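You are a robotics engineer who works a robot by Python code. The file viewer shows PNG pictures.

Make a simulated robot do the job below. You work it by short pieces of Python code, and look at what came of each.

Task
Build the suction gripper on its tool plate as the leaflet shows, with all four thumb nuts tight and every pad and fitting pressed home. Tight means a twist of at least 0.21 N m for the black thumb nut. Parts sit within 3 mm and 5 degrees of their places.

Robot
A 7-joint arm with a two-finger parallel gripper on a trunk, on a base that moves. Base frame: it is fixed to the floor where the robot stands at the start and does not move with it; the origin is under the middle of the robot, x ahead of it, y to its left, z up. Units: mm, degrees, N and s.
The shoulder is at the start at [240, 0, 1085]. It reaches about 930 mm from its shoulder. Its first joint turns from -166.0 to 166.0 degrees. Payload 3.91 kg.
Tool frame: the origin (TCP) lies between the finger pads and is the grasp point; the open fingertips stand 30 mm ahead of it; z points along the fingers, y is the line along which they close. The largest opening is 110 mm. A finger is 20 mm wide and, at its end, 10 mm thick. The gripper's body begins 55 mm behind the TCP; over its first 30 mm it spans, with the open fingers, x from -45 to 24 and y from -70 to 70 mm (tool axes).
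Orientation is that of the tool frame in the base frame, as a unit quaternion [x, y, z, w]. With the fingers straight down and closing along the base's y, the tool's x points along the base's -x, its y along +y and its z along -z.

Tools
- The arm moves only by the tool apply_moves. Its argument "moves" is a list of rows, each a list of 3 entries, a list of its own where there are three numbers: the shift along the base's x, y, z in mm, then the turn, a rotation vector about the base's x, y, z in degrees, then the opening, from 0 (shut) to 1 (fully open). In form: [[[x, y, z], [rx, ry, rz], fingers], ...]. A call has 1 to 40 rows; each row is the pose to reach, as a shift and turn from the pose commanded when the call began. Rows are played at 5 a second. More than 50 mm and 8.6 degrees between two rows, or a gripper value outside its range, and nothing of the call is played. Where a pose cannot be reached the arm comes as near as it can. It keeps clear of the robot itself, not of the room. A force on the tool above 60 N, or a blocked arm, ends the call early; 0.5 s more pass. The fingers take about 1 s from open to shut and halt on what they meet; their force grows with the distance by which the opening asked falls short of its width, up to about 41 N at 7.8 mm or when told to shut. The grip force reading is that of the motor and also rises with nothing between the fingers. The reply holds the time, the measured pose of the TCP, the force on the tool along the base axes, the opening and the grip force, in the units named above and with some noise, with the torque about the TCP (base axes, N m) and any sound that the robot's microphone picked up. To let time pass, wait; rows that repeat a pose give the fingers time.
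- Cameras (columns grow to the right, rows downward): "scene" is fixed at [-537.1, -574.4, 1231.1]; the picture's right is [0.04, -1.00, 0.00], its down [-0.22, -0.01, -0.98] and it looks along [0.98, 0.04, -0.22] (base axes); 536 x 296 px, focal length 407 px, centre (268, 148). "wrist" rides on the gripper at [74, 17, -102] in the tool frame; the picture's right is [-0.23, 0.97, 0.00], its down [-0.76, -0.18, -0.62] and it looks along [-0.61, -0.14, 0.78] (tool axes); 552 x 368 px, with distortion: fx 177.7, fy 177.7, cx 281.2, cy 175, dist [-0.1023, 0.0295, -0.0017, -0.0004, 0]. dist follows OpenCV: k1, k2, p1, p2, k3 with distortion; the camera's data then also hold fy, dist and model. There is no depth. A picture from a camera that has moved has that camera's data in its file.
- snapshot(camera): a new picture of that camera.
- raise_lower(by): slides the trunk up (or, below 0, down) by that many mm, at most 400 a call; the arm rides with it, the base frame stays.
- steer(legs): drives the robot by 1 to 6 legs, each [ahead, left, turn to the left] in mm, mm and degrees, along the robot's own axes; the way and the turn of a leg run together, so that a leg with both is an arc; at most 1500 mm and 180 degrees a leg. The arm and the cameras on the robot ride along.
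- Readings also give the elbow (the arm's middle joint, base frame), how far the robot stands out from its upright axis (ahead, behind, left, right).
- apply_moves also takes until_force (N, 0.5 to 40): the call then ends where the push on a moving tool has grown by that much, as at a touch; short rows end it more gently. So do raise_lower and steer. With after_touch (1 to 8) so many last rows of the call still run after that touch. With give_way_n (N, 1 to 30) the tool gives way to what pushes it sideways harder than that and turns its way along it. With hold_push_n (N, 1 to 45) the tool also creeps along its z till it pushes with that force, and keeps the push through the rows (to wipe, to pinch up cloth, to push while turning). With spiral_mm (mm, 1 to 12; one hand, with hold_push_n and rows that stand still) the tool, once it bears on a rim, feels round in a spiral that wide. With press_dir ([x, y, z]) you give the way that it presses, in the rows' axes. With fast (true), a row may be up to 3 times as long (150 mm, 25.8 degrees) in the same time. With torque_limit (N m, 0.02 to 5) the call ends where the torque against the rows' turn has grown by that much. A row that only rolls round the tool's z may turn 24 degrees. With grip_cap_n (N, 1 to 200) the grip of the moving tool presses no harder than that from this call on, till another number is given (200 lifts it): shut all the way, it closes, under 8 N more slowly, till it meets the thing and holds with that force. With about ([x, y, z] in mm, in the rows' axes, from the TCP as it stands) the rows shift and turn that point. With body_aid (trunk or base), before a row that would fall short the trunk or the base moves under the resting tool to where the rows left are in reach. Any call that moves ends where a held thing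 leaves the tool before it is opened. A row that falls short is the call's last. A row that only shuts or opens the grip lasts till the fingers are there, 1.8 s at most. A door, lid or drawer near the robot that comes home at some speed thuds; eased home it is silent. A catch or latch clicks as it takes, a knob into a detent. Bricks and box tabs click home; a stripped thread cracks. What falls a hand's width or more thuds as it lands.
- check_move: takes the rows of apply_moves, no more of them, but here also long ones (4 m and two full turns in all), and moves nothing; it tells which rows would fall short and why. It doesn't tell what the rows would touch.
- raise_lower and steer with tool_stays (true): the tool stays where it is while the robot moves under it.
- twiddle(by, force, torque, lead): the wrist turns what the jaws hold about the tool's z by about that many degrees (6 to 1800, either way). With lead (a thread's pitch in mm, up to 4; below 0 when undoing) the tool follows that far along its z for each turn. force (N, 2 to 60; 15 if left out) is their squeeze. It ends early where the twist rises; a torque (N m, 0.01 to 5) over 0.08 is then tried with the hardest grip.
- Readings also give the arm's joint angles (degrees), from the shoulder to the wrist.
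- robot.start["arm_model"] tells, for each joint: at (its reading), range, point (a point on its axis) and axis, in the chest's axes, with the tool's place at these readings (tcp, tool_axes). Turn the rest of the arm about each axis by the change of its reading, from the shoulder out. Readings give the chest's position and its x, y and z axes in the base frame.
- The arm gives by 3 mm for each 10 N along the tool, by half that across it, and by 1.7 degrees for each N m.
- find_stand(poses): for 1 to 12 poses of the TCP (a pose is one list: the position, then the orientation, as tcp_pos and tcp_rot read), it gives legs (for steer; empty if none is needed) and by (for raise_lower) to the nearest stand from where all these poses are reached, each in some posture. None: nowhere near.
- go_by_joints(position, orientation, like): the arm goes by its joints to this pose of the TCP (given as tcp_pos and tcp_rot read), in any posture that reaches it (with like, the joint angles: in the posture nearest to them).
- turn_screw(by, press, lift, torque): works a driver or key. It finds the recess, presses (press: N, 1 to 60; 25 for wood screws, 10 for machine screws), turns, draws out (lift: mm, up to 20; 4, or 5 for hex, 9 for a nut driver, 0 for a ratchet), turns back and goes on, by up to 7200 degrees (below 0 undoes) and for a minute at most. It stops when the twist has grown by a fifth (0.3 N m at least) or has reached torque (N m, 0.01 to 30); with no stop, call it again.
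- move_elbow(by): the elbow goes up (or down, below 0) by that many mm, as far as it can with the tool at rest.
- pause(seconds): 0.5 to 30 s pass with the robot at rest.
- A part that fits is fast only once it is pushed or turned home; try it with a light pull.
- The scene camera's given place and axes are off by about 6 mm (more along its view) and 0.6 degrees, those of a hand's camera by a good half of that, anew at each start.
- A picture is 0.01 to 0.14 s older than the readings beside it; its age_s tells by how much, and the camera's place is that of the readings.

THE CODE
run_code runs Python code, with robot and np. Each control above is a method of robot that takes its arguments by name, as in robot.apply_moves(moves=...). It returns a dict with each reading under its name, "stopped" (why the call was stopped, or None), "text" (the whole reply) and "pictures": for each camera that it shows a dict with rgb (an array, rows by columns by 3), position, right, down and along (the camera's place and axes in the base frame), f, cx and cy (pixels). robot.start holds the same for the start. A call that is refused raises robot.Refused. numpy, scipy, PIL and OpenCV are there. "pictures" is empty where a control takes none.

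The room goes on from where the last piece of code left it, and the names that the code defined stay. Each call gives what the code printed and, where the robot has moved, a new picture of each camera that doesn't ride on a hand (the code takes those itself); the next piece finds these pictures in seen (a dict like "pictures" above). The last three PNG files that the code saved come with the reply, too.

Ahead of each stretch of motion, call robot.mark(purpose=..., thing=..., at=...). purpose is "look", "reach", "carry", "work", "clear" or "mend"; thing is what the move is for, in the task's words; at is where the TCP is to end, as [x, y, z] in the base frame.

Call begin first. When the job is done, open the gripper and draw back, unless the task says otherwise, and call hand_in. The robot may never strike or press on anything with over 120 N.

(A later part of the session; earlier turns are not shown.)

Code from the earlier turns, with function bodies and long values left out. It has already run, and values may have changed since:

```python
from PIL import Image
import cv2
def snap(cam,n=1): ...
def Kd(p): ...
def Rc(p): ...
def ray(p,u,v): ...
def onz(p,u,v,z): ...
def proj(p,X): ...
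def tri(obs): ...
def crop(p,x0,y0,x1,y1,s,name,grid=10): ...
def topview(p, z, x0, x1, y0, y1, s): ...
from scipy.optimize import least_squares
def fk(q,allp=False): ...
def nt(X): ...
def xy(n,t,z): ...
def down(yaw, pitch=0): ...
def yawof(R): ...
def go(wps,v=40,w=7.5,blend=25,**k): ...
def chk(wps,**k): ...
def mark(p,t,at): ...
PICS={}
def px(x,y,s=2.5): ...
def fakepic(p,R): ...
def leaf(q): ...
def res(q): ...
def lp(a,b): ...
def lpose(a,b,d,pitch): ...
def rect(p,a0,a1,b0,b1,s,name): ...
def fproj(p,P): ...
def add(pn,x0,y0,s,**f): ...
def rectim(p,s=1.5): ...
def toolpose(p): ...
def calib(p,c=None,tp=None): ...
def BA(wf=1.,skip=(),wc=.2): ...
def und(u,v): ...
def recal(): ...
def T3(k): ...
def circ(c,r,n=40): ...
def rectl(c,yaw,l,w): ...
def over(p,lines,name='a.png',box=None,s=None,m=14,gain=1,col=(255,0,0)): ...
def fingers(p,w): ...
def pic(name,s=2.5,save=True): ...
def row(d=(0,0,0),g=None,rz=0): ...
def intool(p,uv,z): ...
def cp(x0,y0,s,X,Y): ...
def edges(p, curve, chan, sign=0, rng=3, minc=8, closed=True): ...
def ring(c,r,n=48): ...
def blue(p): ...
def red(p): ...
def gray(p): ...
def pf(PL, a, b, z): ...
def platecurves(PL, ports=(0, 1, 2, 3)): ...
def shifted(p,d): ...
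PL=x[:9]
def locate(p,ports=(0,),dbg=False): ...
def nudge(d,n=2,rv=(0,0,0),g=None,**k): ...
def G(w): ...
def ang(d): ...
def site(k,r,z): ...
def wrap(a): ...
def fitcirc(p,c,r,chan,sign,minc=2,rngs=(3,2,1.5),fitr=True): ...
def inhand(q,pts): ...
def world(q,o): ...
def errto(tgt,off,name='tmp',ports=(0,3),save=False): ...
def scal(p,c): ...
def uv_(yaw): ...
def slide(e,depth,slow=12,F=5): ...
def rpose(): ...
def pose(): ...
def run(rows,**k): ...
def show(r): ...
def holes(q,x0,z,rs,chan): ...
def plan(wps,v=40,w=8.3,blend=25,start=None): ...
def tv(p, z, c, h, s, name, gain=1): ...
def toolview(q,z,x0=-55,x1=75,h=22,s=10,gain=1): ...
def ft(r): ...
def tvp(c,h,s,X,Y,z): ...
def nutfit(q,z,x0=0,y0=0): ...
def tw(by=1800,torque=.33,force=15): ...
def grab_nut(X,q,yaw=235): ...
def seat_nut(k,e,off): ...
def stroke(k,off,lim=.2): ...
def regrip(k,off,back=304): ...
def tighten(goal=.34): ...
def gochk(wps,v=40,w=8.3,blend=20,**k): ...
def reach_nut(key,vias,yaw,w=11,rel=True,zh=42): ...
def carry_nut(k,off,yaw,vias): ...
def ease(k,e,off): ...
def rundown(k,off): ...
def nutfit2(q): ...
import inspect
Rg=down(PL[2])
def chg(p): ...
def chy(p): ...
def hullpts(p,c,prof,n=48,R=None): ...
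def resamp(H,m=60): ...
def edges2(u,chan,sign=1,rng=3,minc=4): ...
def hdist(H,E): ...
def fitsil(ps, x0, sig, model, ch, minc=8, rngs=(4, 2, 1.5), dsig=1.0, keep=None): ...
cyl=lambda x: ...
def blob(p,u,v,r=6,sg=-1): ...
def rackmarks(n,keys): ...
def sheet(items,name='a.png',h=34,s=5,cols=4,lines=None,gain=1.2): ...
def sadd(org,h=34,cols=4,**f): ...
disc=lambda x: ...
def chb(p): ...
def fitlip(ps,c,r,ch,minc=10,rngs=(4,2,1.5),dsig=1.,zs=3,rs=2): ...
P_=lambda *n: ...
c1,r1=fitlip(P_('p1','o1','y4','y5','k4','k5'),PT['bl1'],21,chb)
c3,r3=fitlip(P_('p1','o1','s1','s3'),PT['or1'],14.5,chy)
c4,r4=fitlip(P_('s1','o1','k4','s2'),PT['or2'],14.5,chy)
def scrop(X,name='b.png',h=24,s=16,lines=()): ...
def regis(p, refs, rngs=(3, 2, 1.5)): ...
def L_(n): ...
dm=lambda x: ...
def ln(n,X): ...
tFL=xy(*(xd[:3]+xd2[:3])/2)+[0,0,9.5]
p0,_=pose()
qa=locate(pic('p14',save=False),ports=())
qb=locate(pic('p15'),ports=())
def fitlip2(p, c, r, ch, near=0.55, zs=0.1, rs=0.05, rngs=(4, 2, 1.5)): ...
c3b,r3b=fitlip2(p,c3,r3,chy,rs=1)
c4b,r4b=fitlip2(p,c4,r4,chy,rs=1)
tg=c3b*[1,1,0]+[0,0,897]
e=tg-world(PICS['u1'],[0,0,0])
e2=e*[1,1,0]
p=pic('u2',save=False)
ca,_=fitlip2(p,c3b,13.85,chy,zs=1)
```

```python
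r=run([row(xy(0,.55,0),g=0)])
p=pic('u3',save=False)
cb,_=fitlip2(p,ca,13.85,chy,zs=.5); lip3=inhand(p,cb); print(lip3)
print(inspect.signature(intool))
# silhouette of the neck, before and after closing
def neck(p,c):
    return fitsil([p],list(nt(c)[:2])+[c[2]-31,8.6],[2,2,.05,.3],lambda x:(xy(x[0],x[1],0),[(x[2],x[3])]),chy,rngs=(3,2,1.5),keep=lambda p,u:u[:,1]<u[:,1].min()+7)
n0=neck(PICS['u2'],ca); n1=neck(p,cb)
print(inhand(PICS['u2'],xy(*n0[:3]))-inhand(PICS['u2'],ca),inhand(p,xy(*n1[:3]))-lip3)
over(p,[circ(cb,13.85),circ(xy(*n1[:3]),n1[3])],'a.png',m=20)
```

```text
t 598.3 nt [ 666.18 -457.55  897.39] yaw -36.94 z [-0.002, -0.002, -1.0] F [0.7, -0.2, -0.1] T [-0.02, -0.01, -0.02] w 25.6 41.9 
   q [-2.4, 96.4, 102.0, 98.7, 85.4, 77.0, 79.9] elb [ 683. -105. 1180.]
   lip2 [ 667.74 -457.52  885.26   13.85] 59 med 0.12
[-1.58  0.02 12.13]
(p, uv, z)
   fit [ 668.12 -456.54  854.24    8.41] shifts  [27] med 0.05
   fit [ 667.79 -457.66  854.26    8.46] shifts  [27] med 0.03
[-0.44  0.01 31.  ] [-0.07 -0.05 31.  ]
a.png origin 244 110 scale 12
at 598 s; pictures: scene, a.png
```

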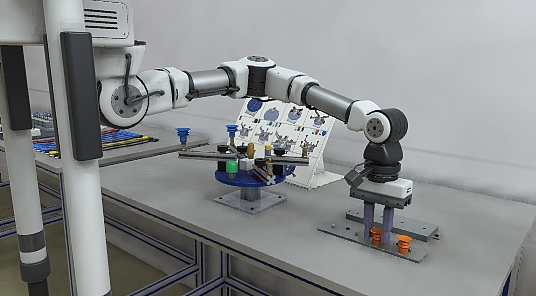

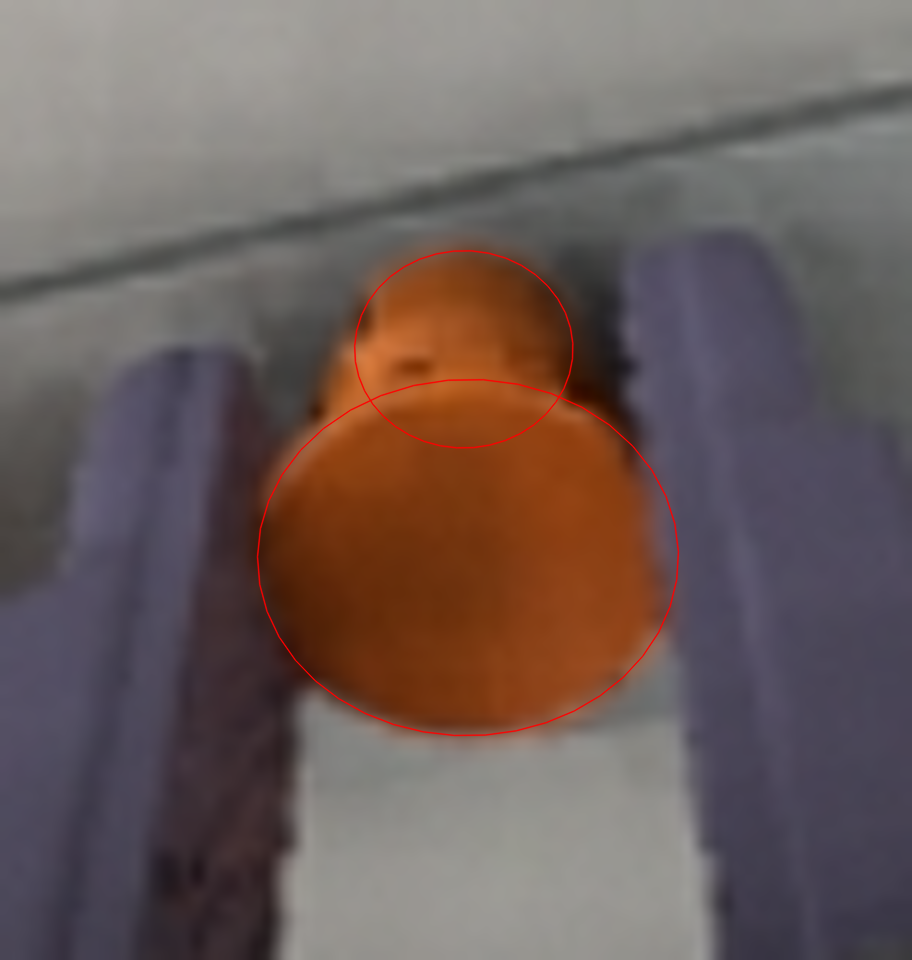

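```python
def regis2(p,p_ref,scr_uv,zscr,lips):
    X=onz(p_ref,*blob(p_ref,*scr_uv,r=7),zscr); uv=blob(p,*fproj(p,X)[0],r=8); d=np.zeros(3)
    for rng in (4,2,1.5):
        E=[]
        for c,rr in lips:
            C=ring(c,rr,96); u,n,ok=edges(shifted(p,d),C,chy(p),1,rng,10); v=(p['position']-c)[:2]; v/=np.linalg.norm(v); ok&=((C-c)[:,:2]@v)/rr<.5; E.append((C,u,n,ok))
        s=least_squares(lambda d:np.concatenate([d*.1,(fproj(shifted(p,d),X)[0]-uv)*2]+[.5*np.sum((fproj(shifted(p,d),C)-u)*n,1)[ok] for C,u,n,ok in E]),d,loss='soft_l1',f_scale=.3); d=s.x
    q=shifted(p,d); q['tcp']=p['tcp']+d; print('   regis2',nt(d).round(2),s.fun[3:5].round(2),nt(q['tcp']).round(2)); return q
for n in ('u2','u3'):
    qq=regis2(PICS[n],PICS['u1'],px(896,333),856,[(c4b,r4b)]); cc,_=fitlip2(qq,c3b,13.83,chy,zs=.05); print(n,inhand(qq,cc))
lip3=inhand(qq,cc)
```

```text
regis2 [ 0.6  -1.33  0.69] [-0.03 -0.24] [ 668.05 -458.35  896.27]
   lip2 [ 668.4  -457.8   885.88   13.83] 66 med 0.09
u2 [-0.39  0.57 10.39]
   regis2 [ 1.46 -0.44 -0.79] [-0.12 -0.97] [ 667.64 -457.99  896.6 ]
   lip2 [ 668.13 -457.7   885.88   13.83] 56 med 0.09
u3 [-0.5   0.3  10.72]
at 598 s; pictures: none, as the robot has not moved
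```

```python
lip3=np.array([-.6,.1,10.7]); offp=np.array([-.65,.05,41.7])
tFR=xy(760.3,-205.7,1014.5)
tg=tFR+[0,0,24]-Rg.apply(offp)
mark('carry','orange pad',tFR+[0,0,32])
p0,_=pose()
rows=plan([(p0+[0,0,70],Rg),(xy(715,-330,1072),Rg),(tg+[0,0,3],Rg),(tg,Rg)],v=40,blend=16)
rows=[row([0,0,5])]+rows
assert 'every row' in robot.check_move(moves=rows)['text']
r=run(rows)
q=locate(pic('u4'),ports=())
xd=fitsil([q],list(nt(tFR-[0,0,9.5]))+[8.6,2],[3,3,.3,.2,.3],dm,chy,minc=8,rngs=(4,2.5,1.5))
over(q,[circ(xy(*xd[:3]),xd[3]),circ(xy(*xd[:3])+[0,0,9.5],2.5),circ(world(q,lip3),13.83),circ(world(q,offp),8.45)],'a.png',m=25)
scrop(world(q,offp),lines=[circ(world(q,lip3),13.83),circ(world(q,offp),8.45),circ(xy(*xd[:3]),xd[3])])
```

```text
t 601.2 nt [ 759.91 -204.87 1076.55] yaw -37.22 z [0.002, 0.005, -1.0] F [-0.5, -0.2, 1.0] T [0.02, 0.04, 0.02] w 25.8 41.4 
   q [-42.1, 106.5, 81.0, 108.7, 71.5, 93.2, 106.9] elb [ 614.  126. 1252.]
   locate [ 0.6  -1.3   0.98] n 64 med 0.09
   fit [ 759.43 -204.69 1005.01    8.77    1.99] shifts  [48] med 0.07
a.png origin 239 90 scale 9
at 601 s; pictures: scene, w.png, a.png, b.png
```

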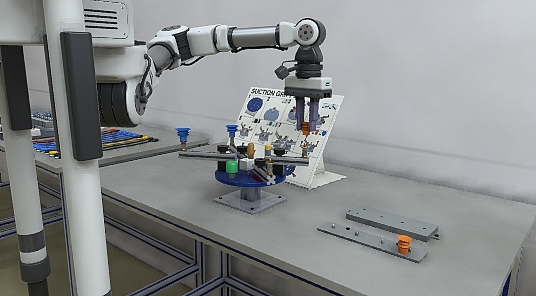

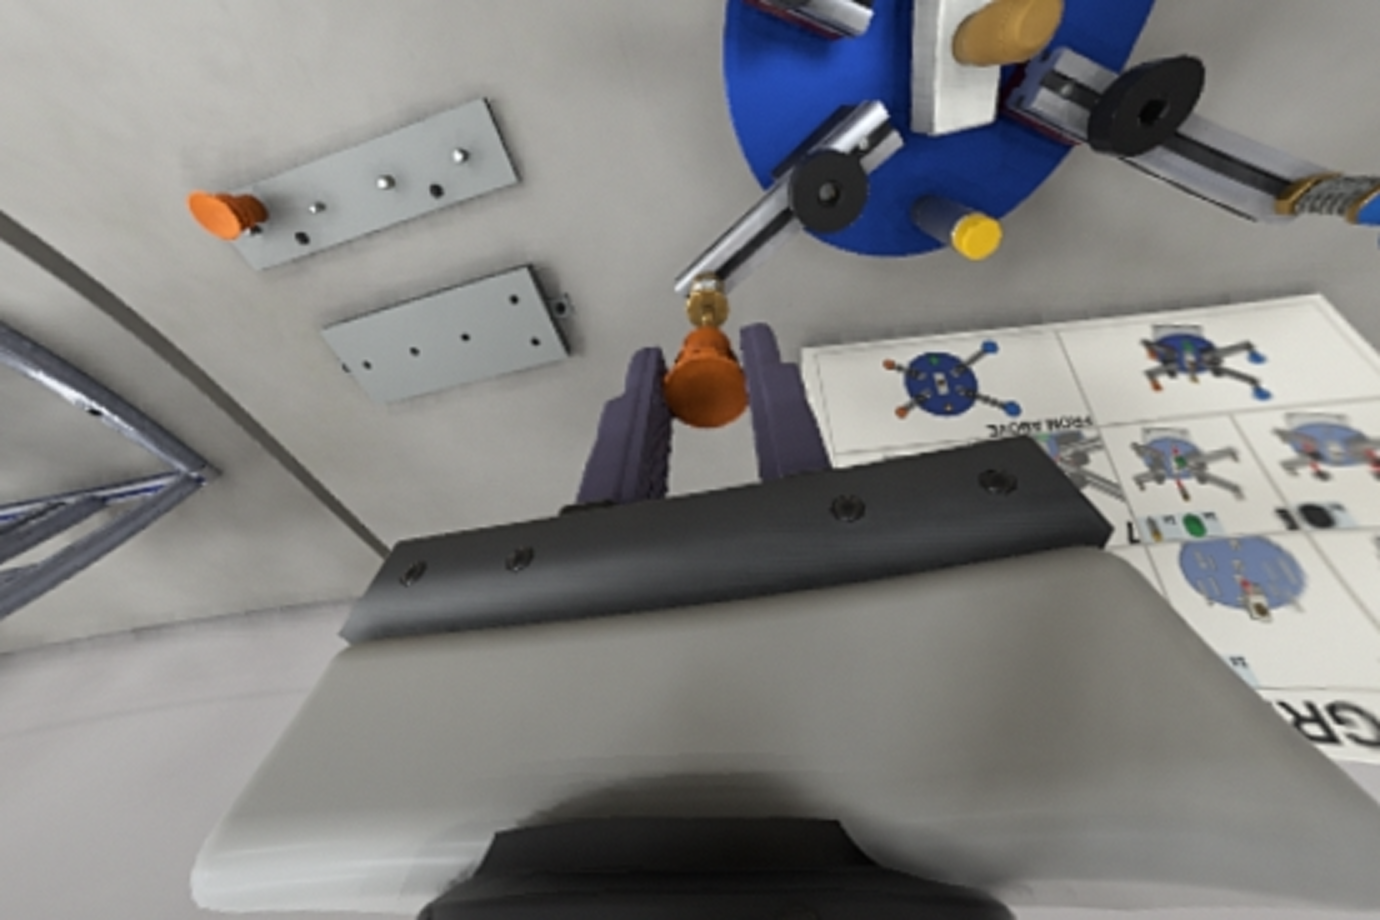

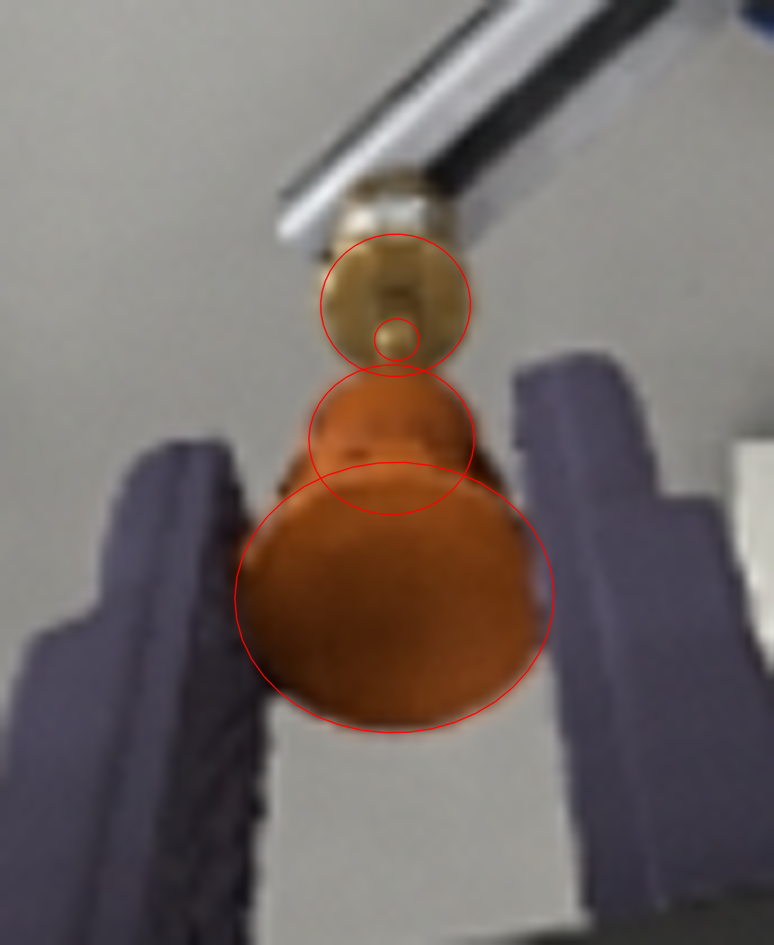

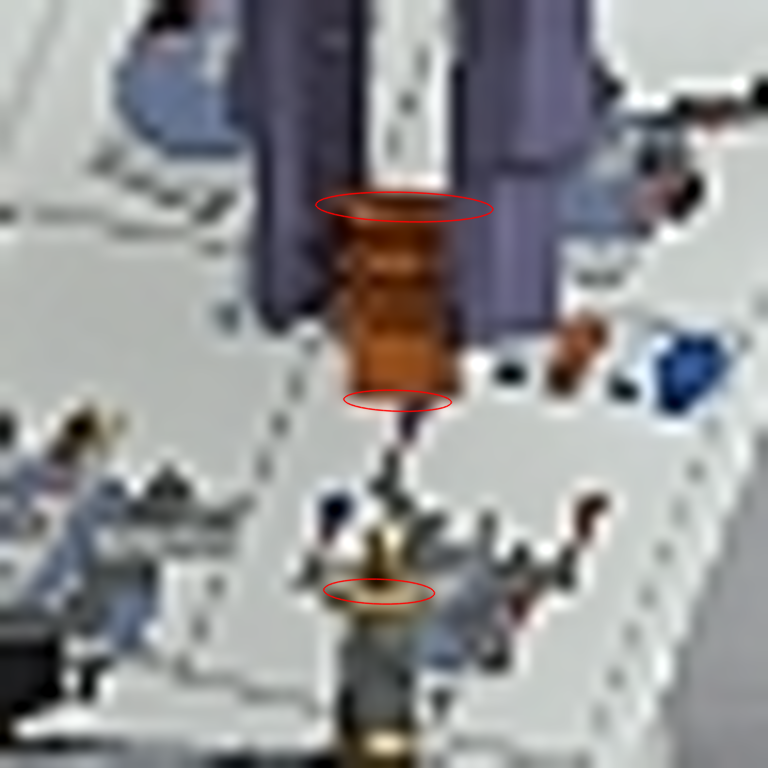

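```python
tFR=xy(*xd[:3])+[0,0,9.5]
e=tFR-world(q,offp); print(nt(e))
e2=e*[1,1,0]
r=run([row(e2*.6+[0,0,-5]),row(e2*.8+[0,0,-12]),row(e2*.8+[0,0,e[2]+5]),row(e2*.8+[0,0,e[2]+3])])
e,q=errto(tFR,offp,'u5',ports=(),save=False)
over(q,[circ(tFR-[0,0,9.5],8.7),circ(tFR-[0,0,35],8),circ(world(q,lip3),13.83),circ(world(q,offp),8.45)],'a.png',m=25)
```

```text
[ -1.68   1.2  -21.33]
t 602.3 nt [ 760.27 -205.25 1059.3 ] yaw -37.27 z [0.001, 0.005, -1.0] F [-0.3, -0.5, -0.6] T [-0.01, 0.02, 0.03] w 25.8 41.3 
   q [-42.1, 105.3, 82.7, 109.7, 73.2, 91.8, 106.5] elb [ 621.  127. 1249.]
   locate [ 0.19 -0.81  0.34] n 62 med 0.09
   err [-1.6   1.12 -3.43]
a.png origin 239 88 scale 9
at 602 s; pictures: scene, a.png
```

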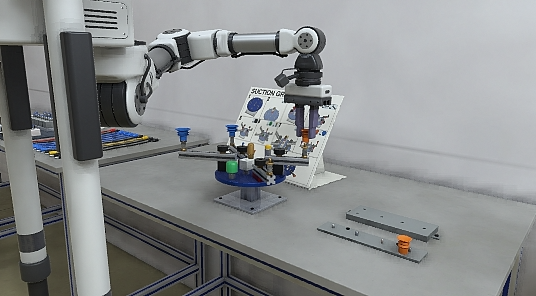

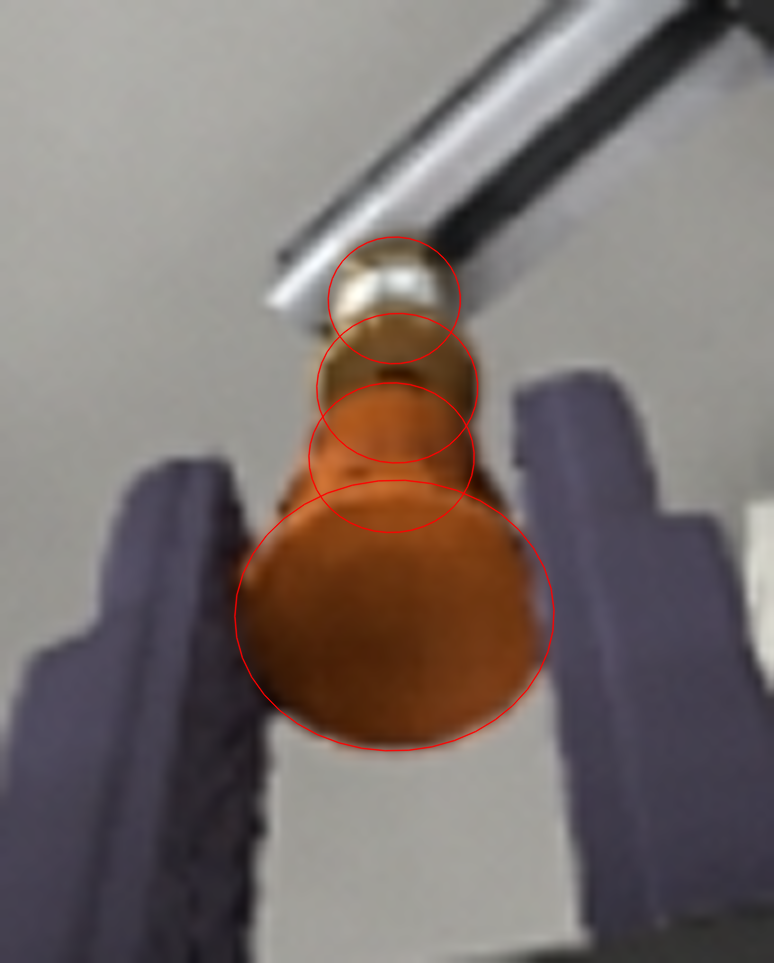

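```python
mark('work','orange pad',tFR+[0,0,32])
r=nudge(e*[1,1,0]+[0,0,-1.5],n=2)
e,q=errto(tFR,offp,'u6',ports=(),save=False)
if np.hypot(*e[:2])<1.1:
    r=run([row(e*[1,1,0]+[0,0,-z]) for z in (.5,2,3.5,5,7,9,11,13,15)],until_force=3.5); ft(r)
    e,q=errto(tFR,offp,'u7',ports=(),save=False)
over(q,[circ(tFR-[0,0,9.5],8.7),circ(tFR-[0,0,35],8),circ(world(q,lip3),13.83),circ(world(q,offp),8.45)],'a.png',m=25)
```

```text
t 603.2 nt [ 757.2  -204.21 1058.01] yaw -37.22 z [0.0, 0.004, -1.0] F [-0.8, -0.6, -0.3] T [0.0, 0.0, -0.01] w 25.8 41.0 
   q [-42.4, 105.2, 82.6, 110.3, 73.2, 91.7, 106.2] elb [ 615.  127. 1245.]
   locate [ 1.04 -0.48  0.92] n 62 med 0.09
   err [ 0.63 -0.18 -2.72]
t 605.6 nt [ 758.46 -203.8  1046.58] yaw -37.26 z [0.0, 0.002, -1.0] F [0.1, 0.5, 0.5] T [-0.14, 0.08, -0.02] w 25.8 41.0 
   q [-42.5, 104.3, 83.7, 110.9, 74.4, 90.7, 106.1] elb [ 618.  131. 1237.]
   > heard: snap
   > stopped in row 9: the force on the tool changed by as much as was asked; the commanded pose now lies on the row's line, as far along as the tool got
   tool F [ 0.22  0.46 -0.5 ] T [0.16, -0.021, 0.02]
   locate [ 0.06 -1.18 -0.23] n 61 med 0.08
   err [0.32 0.15 9.86]
a.png origin 239 95 scale 10
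at 606 s; pictures: scene, a.png
```

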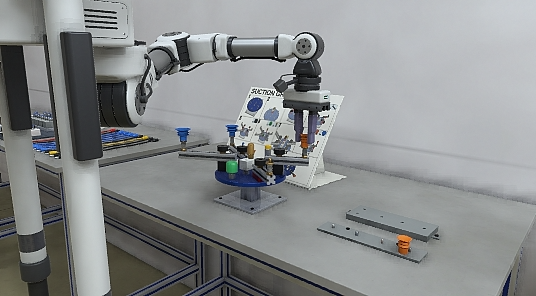

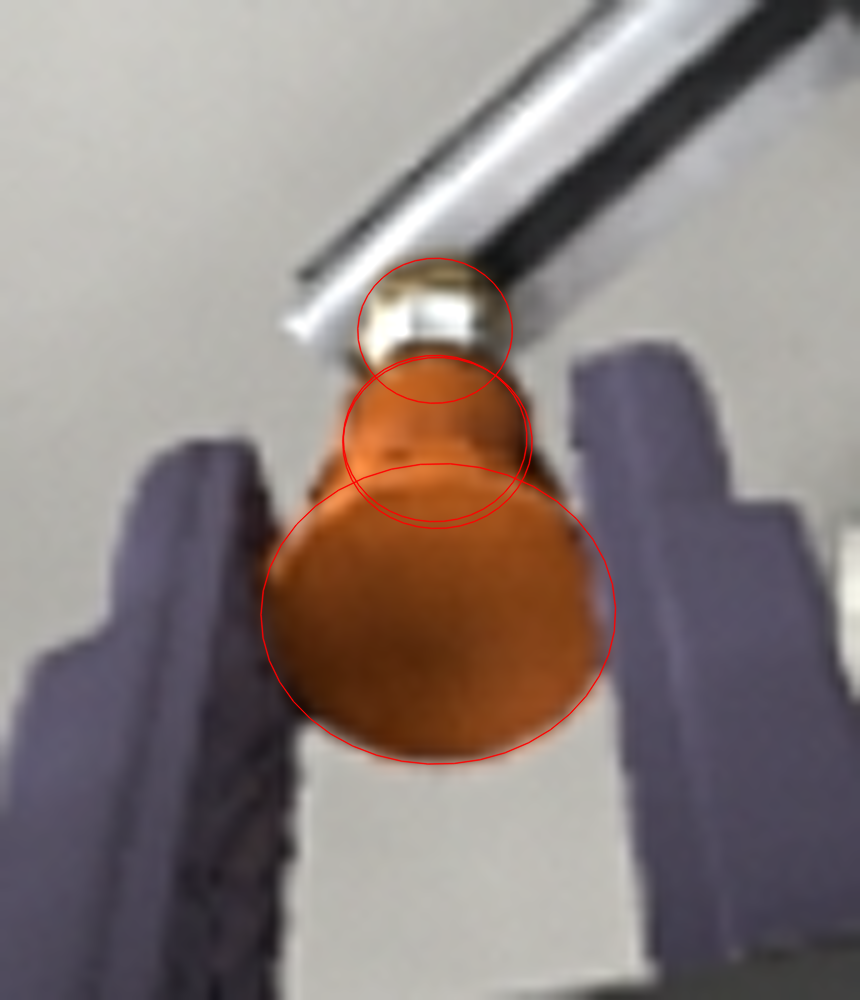

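```python
p0,_=pose()
mark('clear','orange pad',p0+[0,0,35])
run([row(g=G(42))])
tg=c4*[1,1,0]+[0,0,929]
mark('reach','orange pad',tg)
gochk([(p0+[0,0,20],Rg),(p0+[0,0,38],Rg),(xy(735,-290,1075),Rg),(tg+[0,0,50],Rg),(tg,Rg)],v=40,blend=14)
p=pic('u8')
c4c,r4c=fitlip2(p,c4,13.83,chy,rs=1); print(inhand(p,c4c))
over(p,[circ(c4c,r4c),circ(c4c-[0,0,31],8.45)],'a.png',m=20)
```

```text
t 606.4 nt [ 758.36 -203.98 1046.58] yaw -37.26 z [-0.001, 0.002, -1.0] F [-0.1, 0.3, -0.8] T [0.02, 0.0, 0.03] w 41.5 0.1 
   q [-42.6, 104.3, 83.6, 110.9, 74.4, 90.7, 106.1] elb [ 616.  129. 1237.]
   > mean force: [0.31, 0.1, -0.14]
t 609.4 nt [ 671.82 -514.89  928.33] yaw -37.25 z [-0.001, 0.0, -1.0] F [0.3, -1.0, 0.4] T [0.0, 0.0, -0.02] w 41.5 0.0 
   q [5.9, 97.0, 99.2, 87.9, 82.6, 81.2, 82.7] elb [ 672. -156. 1183.]
   lip2 [ 671.08 -513.9   885.74   13.8 ] 66 med 0.08
[ 0.68  1.01 42.6 ]
a.png origin 247 95 scale 13
at 609 s; pictures: scene, w.png, a.png
```

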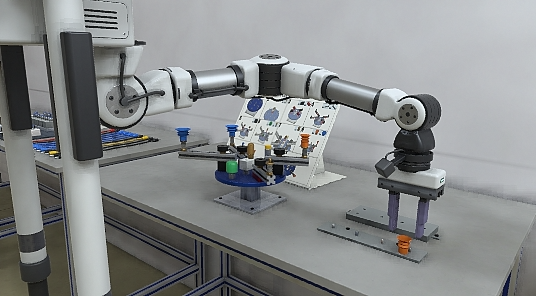

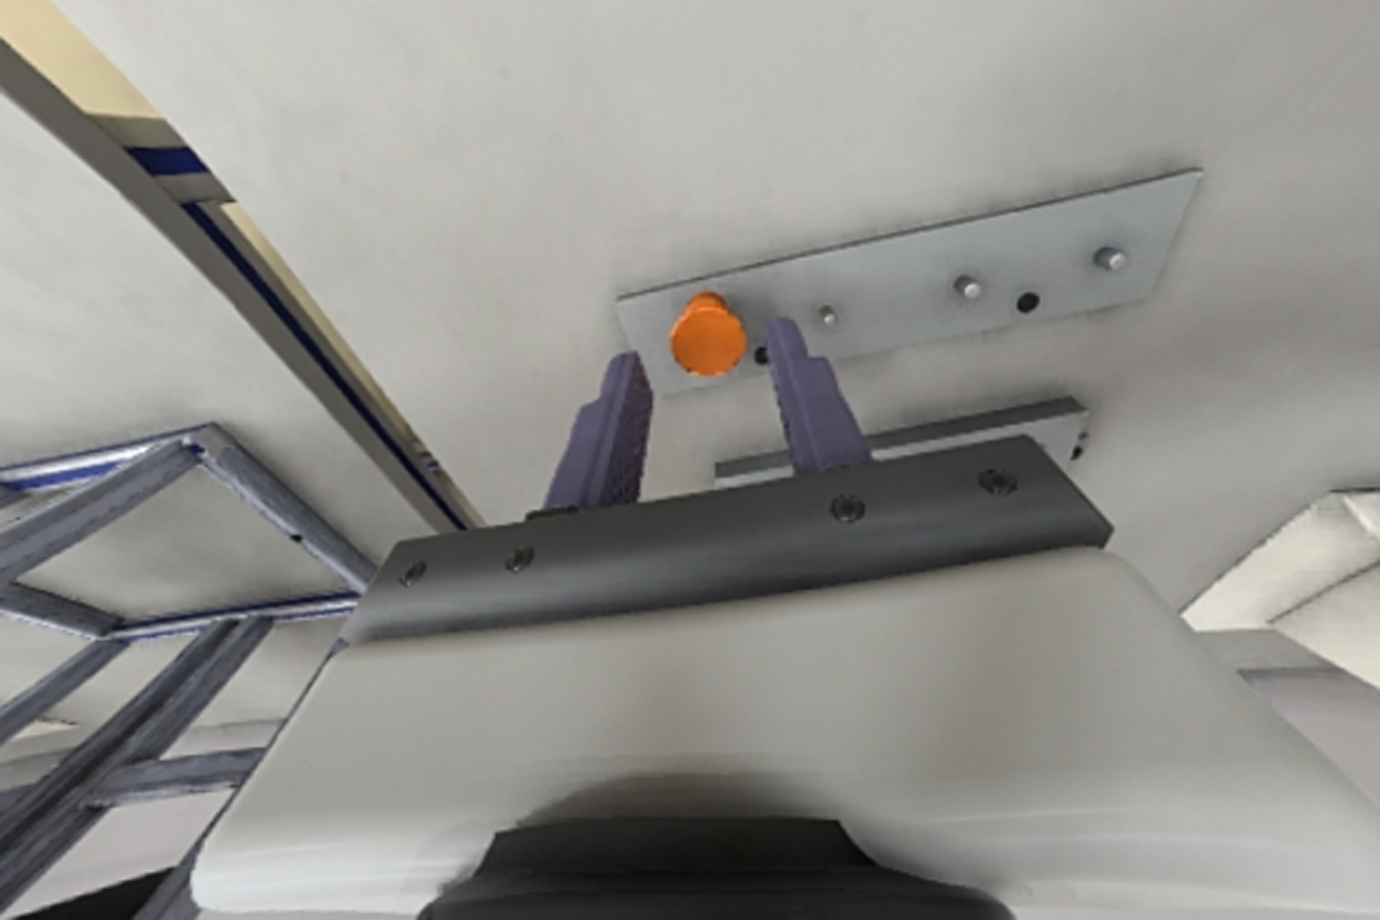

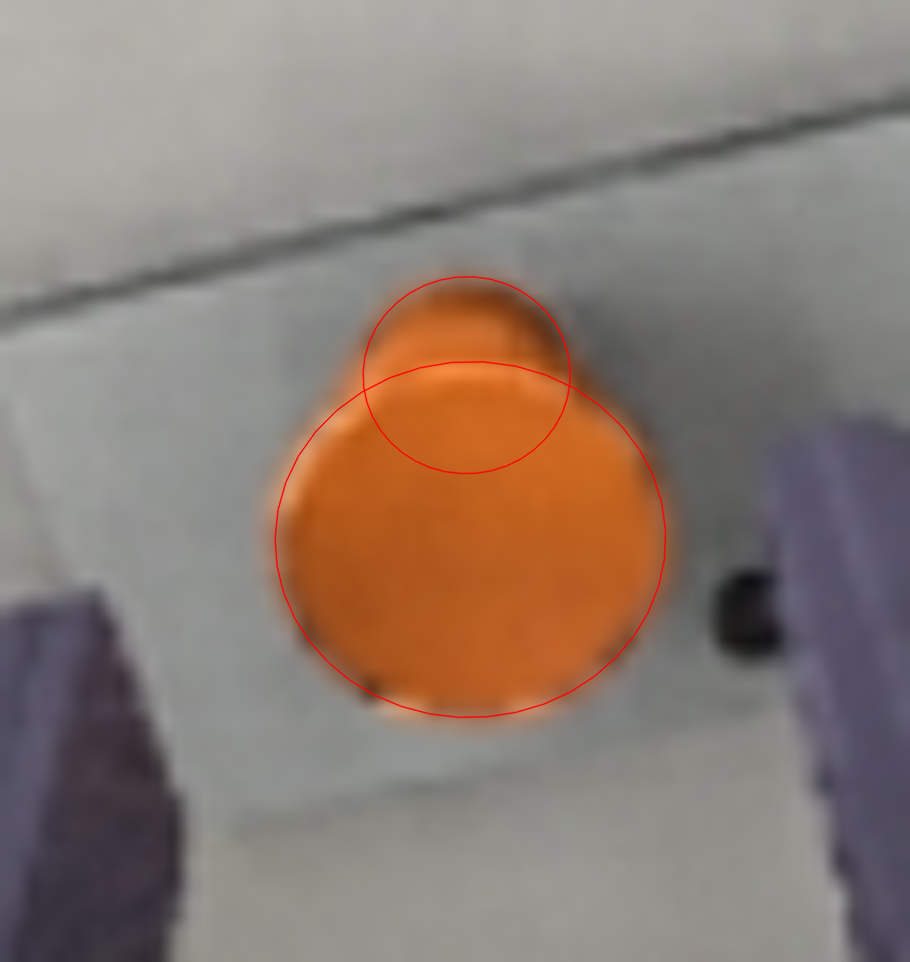

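```python
tg=c4c*[1,1,0]+[0,0,897]
e=tg-world(PICS['u8'],[0,0,0])
mark('reach','orange pad',tg)
e2=e*[1,1,0]
run([row(e2*.8+[0,0,-7]),row(e2+[0,0,-19]),row(e2+[0,0,e[2]+3]),row(e)])
p=pic('u9',save=False)
ca,_=fitlip2(p,c4c,13.83,chy,zs=1); h=inhand(p,ca); print(h)
assert abs(h[1])<2.5
r=run([row(p['R'].apply([0,h[1]*.9,0])*[1,1,0],g=0)])
p=pic('u10',save=False)
for n in ('u9','u10'):
    qq=regis2(PICS[n],PICS['u8'],px(1028,302),856,[(c4c,r4c)]); cc,_=fitlip2(qq,c4c,13.83,chy,zs=.05); nn=neck(qq,cc); print(n,inhand(qq,cc),inhand(qq,xy(*nn[:3])))
over(qq,[circ(cc,13.85),circ(xy(*nn[:3]),nn[3])],'a.png',m=20)
```

```text
t 610.5 nt [ 671.47 -512.42  897.68] yaw -37.13 z [-0.001, 0.001, -1.0] F [0.5, 0.1, 0.1] T [0.01, -0.01, -0.01] w 41.5 0.0 
   q [6.1, 94.8, 101.3, 87.8, 84.7, 78.9, 82.3] elb [ 675. -158. 1168.]
   lip2 [ 671.62 -513.03  884.79   13.82] 66 med 0.09
[-0.16 -0.62 12.88]
t 611.7 nt [ 671.48 -512.6   897.8 ] yaw -37.12 z [-0.001, 0.0, -1.0] F [-0.1, -0.7, -0.4] T [-0.02, 0.02, 0.02] w 25.3 41.0 
   q [6.1, 94.8, 101.3, 87.8, 84.7, 78.9, 82.3] elb [ 675. -158. 1168.]
   regis2 [ 0.01 -1.02  0.23] [-0.04  0.19] [ 671.48 -513.43  897.91]
   lip2 [ 671.18 -513.96  885.74   13.77] 66 med 0.09
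   fit [ 671.47 -514.28  854.74    8.43] shifts  [28] med 0.05
u9 [ 0.3  -0.52 12.17] [-0.04 -0.85 43.17]
   regis2 [-0.27 -1.43  0.69] [-0.05  0.09] [ 671.21 -514.03  898.5 ]
   lip2 [ 671.73 -514.29  885.74   13.29] 66 med 0.21
   fit [ 671.44 -514.56  854.74    8.47] shifts  [27] med 0.06
u10 [-0.53 -0.26 12.76] [-0.28 -0.51 43.76]
a.png origin 244 108 scale 12
at 612 s; pictures: scene, a.png
```

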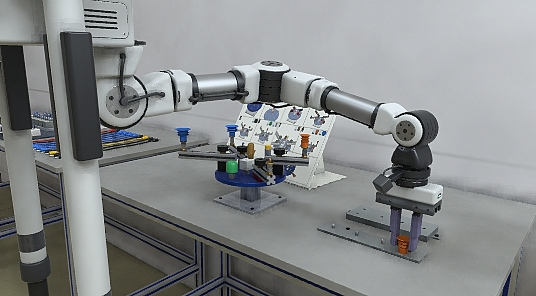

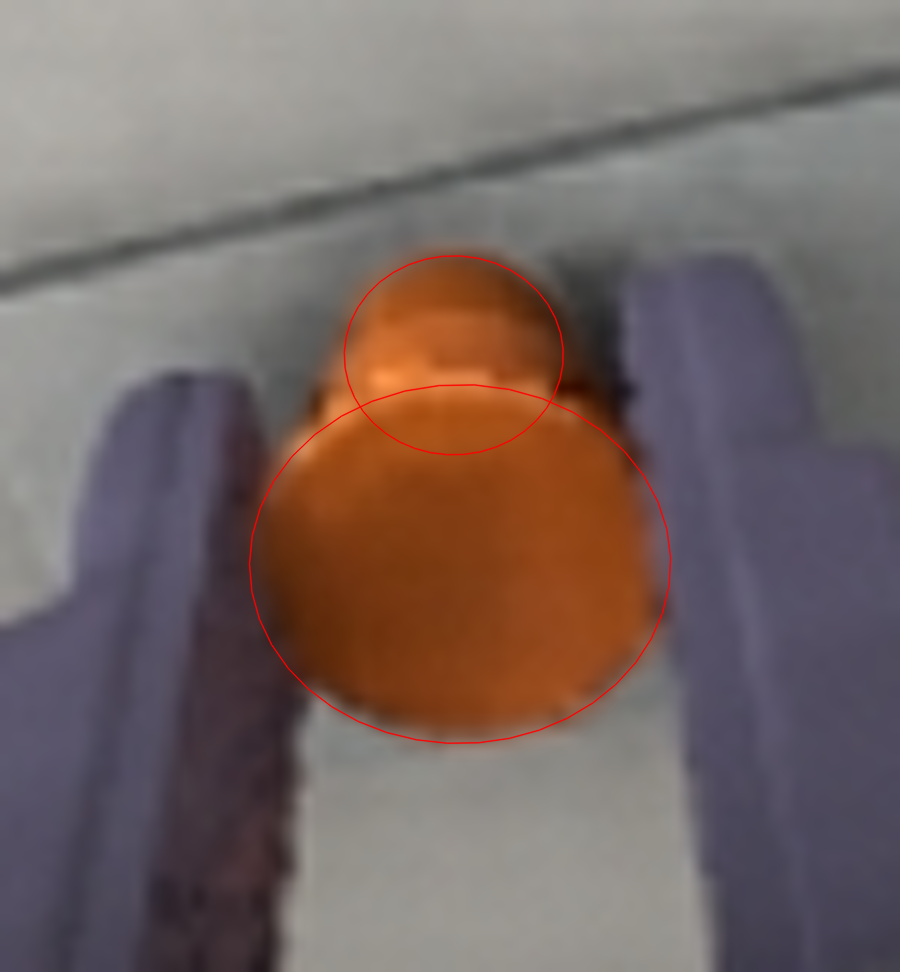

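```python
lip4=np.array([.2,-.2,12.3]); offp=np.array([.1,-.45,43.3])
tNR=xy(619.3,-207.4,1001.3)
tg=tNR+[0,0,24]-Rg.apply(offp)
mark('carry','orange pad',tNR+[0,0,34])
p0,_=pose()
rows=plan([(p0+[0,0,60],Rg),(xy(640,-335,1062),Rg),(tg+[0,0,3],Rg),(tg,Rg)],v=40,blend=16)
rows=[row([0,0,5])]+rows
assert 'every row' in robot.check_move(moves=rows)['text']
r=run(rows)
q=locate(pic('u11'),ports=())
xd=fitsil([q],list(nt(tNR-[0,0,9.5]))+[8.6,2],[3,3,.3,.2,.3],dm,chy,minc=8,rngs=(4,2.5,1.5))
over(q,[circ(xy(*xd[:3]),xd[3]),circ(xy(*xd[:3])+[0,0,9.5],2.5),circ(world(q,lip4),13.83),circ(world(q,offp),8.45)],'a.png',m=25)
print(nt(xy(*xd[:3])+[0,0,9.5]-world(q,offp)))
```

```text
t 615.0 nt [ 619.78 -207.04 1069.95] yaw -37.18 z [0.006, -0.003, -1.0] F [-0.2, 0.5, -0.6] T [0.0, 0.01, -0.02] w 25.2 41.3 
   q [-48.2, 106.2, 73.0, 133.5, 67.1, 90.8, 87.3] elb [ 593.  154. 1260.]
   locate [-0.89  1.91 -1.93] n 80 med 0.16
   fit [ 619.5  -206.47  991.81    8.74    1.97] shifts  [45] med 0.08
a.png origin 239 90 scale 9
[  0.42  -0.97 -23.41]
at 615 s; pictures: scene, w.png, a.png
```

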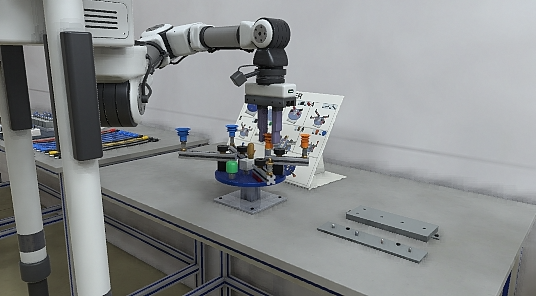

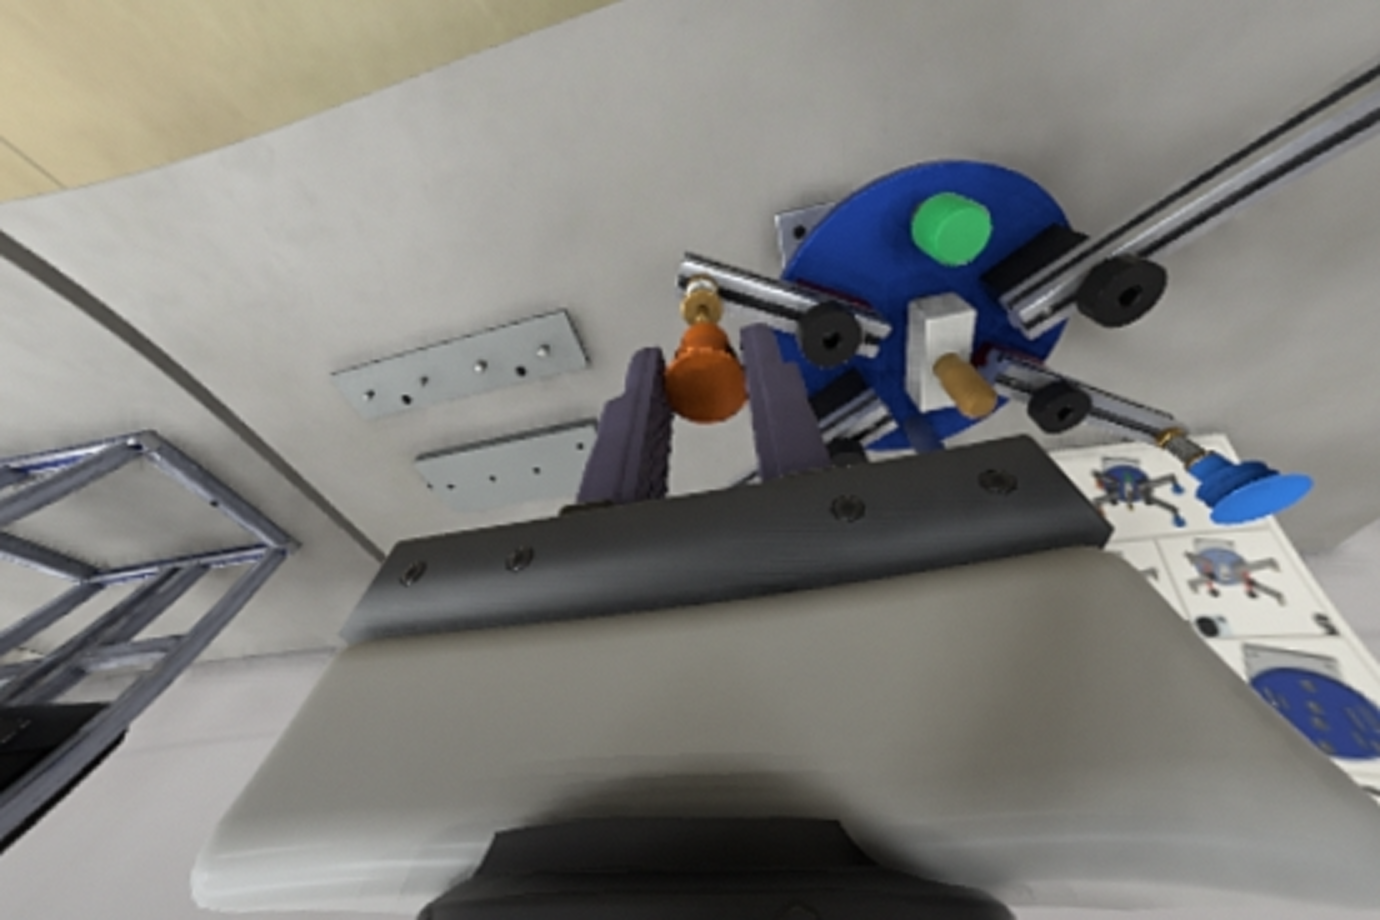

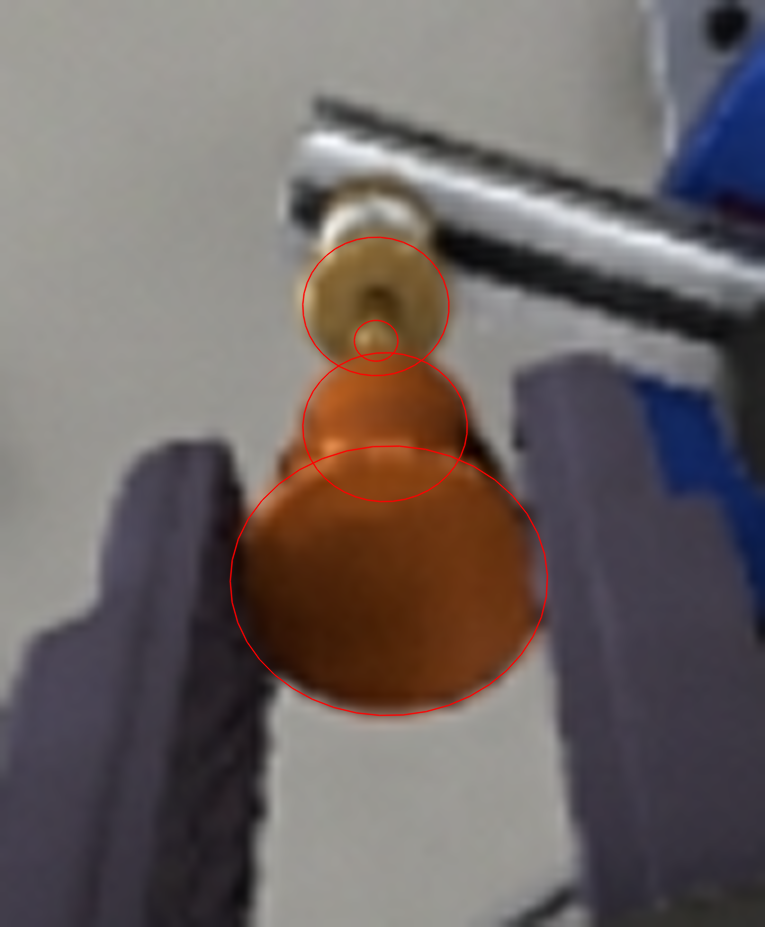

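```python
tNR=xy(*xd[:3])+[0,0,9.5]
e=tNR-world(q,offp); e2=e*[1,1,0]
r=run([row(e2*.6+[0,0,-5]),row(e2+[0,0,-13]),row(e2+[0,0,e[2]+5]),row(e2+[0,0,e[2]+3])])
e,q=errto(tNR,offp,'u12',ports=(),save=False)
over(q,[circ(tNR-[0,0,9.5],8.7),circ(tNR-[0,0,35],8),circ(world(q,lip4),13.83),circ(world(q,offp),8.45)],'b.png',m=25)
if np.hypot(*e[:2])<1.3:
    mark('work','orange pad',tNR+[0,0,34])
    r=run([row(e*[1,1,0]+[0,0,-z]) for z in (.5,2,3.5,5,7,9,11,13,15,16.5)],until_force=3.5); ft(r)
    e,q=errto(tNR,offp,'u13',ports=(),save=False)
    over(q,[circ(tNR-[0,0,9.5],8.7),circ(tNR-[0,0,35],8),circ(world(q,lip4),13.83),circ(world(q,offp),8.45)],'a.png',m=25)
```

```text
t 616.1 nt [ 619.05 -208.02 1048.4 ] yaw -37.22 z [0.008, -0.0, -1.0] F [-0.3, -0.3, -1.1] T [0.01, -0.04, 0.01] w 25.2 41.5 
   q [-47.6, 105.1, 76.1, 134.6, 70.0, 89.2, 86.5] elb [ 599.  151. 1249.]
   locate [ 0.32  1.44 -2.6 ] n 59 med 0.13
   err [-0.05  0.37 -1.19]
b.png origin 239 89 scale 9
t 618.7 nt [ 618.88 -208.16 1034.85] yaw -37.14 z [0.006, -0.001, -1.0] F [0.1, -0.2, 0.3] T [-0.02, 0.0, 0.02] w 25.2 40.8 
   q [-47.6, 104.2, 78.2, 135.3, 72.1, 88.2, 86.3] elb [ 598.  154. 1245.]
   > heard: snap
   > stopped in row 10: the force on the tool changed by as much as was asked; the commanded pose now lies on the row's line, as far along as the tool got
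   tool F [-0.2 -0.1 -0.3] T [0.016, -0.012, -0.02]
   locate [ 1.54  2.71 -2.89] n 57 med 0.12
   err [-1.06 -0.69 12.65]
a.png origin 239 93 scale 10
at 619 s; pictures: scene, b.png, a.png
```

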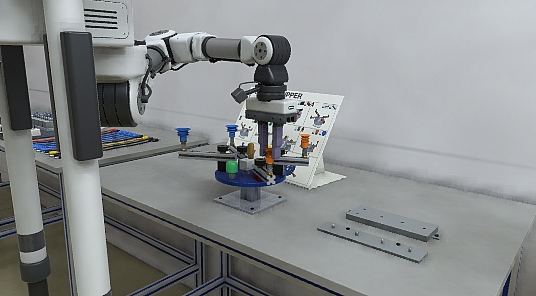

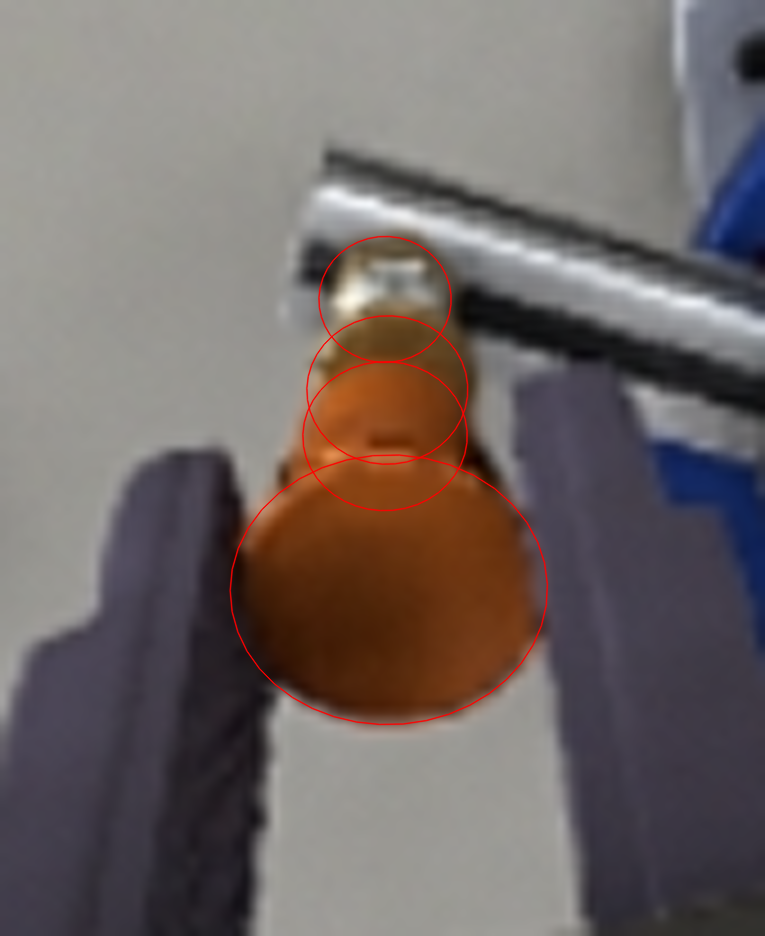

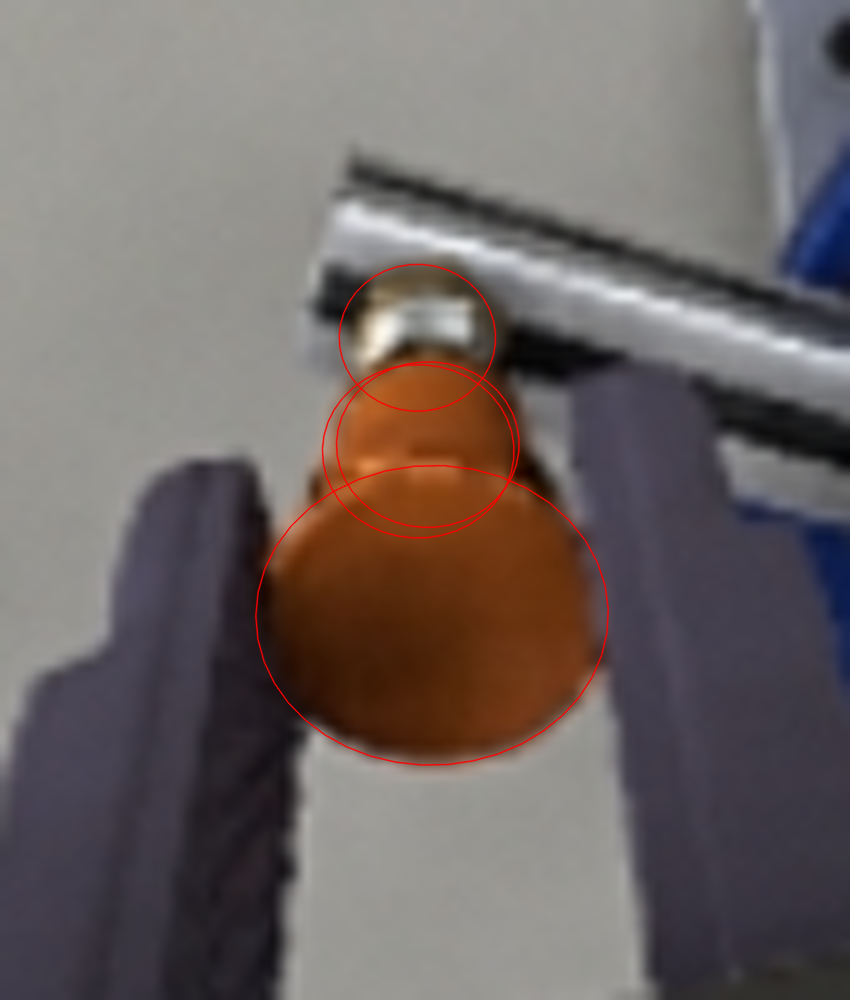

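```python
p0,_=pose()
tg=xy(660,-130,1190)
mark('clear','orange pad',tg)
run([row(g=G(60))])
gochk([(p0+[0,0,25],Rg),(p0+[0,0,70],Rg,1.0),(tg,Rg,1.0)],v=40,blend=16)
q=locate(pic('fin'),ports=())
tv(q,985,pf(PL,0,20,0),230,2.2,'a.png',gain=1.2)
S=robot.snapshot(camera='scene')['pictures']['scene']
Image.fromarray(cv2.resize(S['rgb'][105:225,165:335],None,fx=8,fy=8,interpolation=cv2.INTER_CUBIC)).save('b.png')
```

```text
t 619.7 nt [ 620.4  -206.35 1035.42] yaw -37.21 z [0.004, -0.001, -1.0] F [0.7, 0.1, 0.0] T [0.04, 0.01, 0.01] w 59.8 0.1 
   q [-47.7, 104.2, 78.2, 135.4, 72.0, 88.2, 86.3] elb [ 596.  154. 1243.]
   > mean force: [0.14, -0.78, 0.24]
t 621.5 nt [ 657.72 -131.17 1188.82] yaw -36.85 z [-0.001, -0.003, -1.0] F [-0.5, 0.9, 1.2] T [0.02, 0.0, 0.01] w 109.7 0.1 
   q [-57.6, 107.6, 57.7, 120.2, 57.4, 106.5, 102.1] elb [ 549.  193. 1274.]
   locate [0.16 0.36 2.06] n 121 med 0.09
at 622 s; pictures: scene, w.png, a.png, b.png
```

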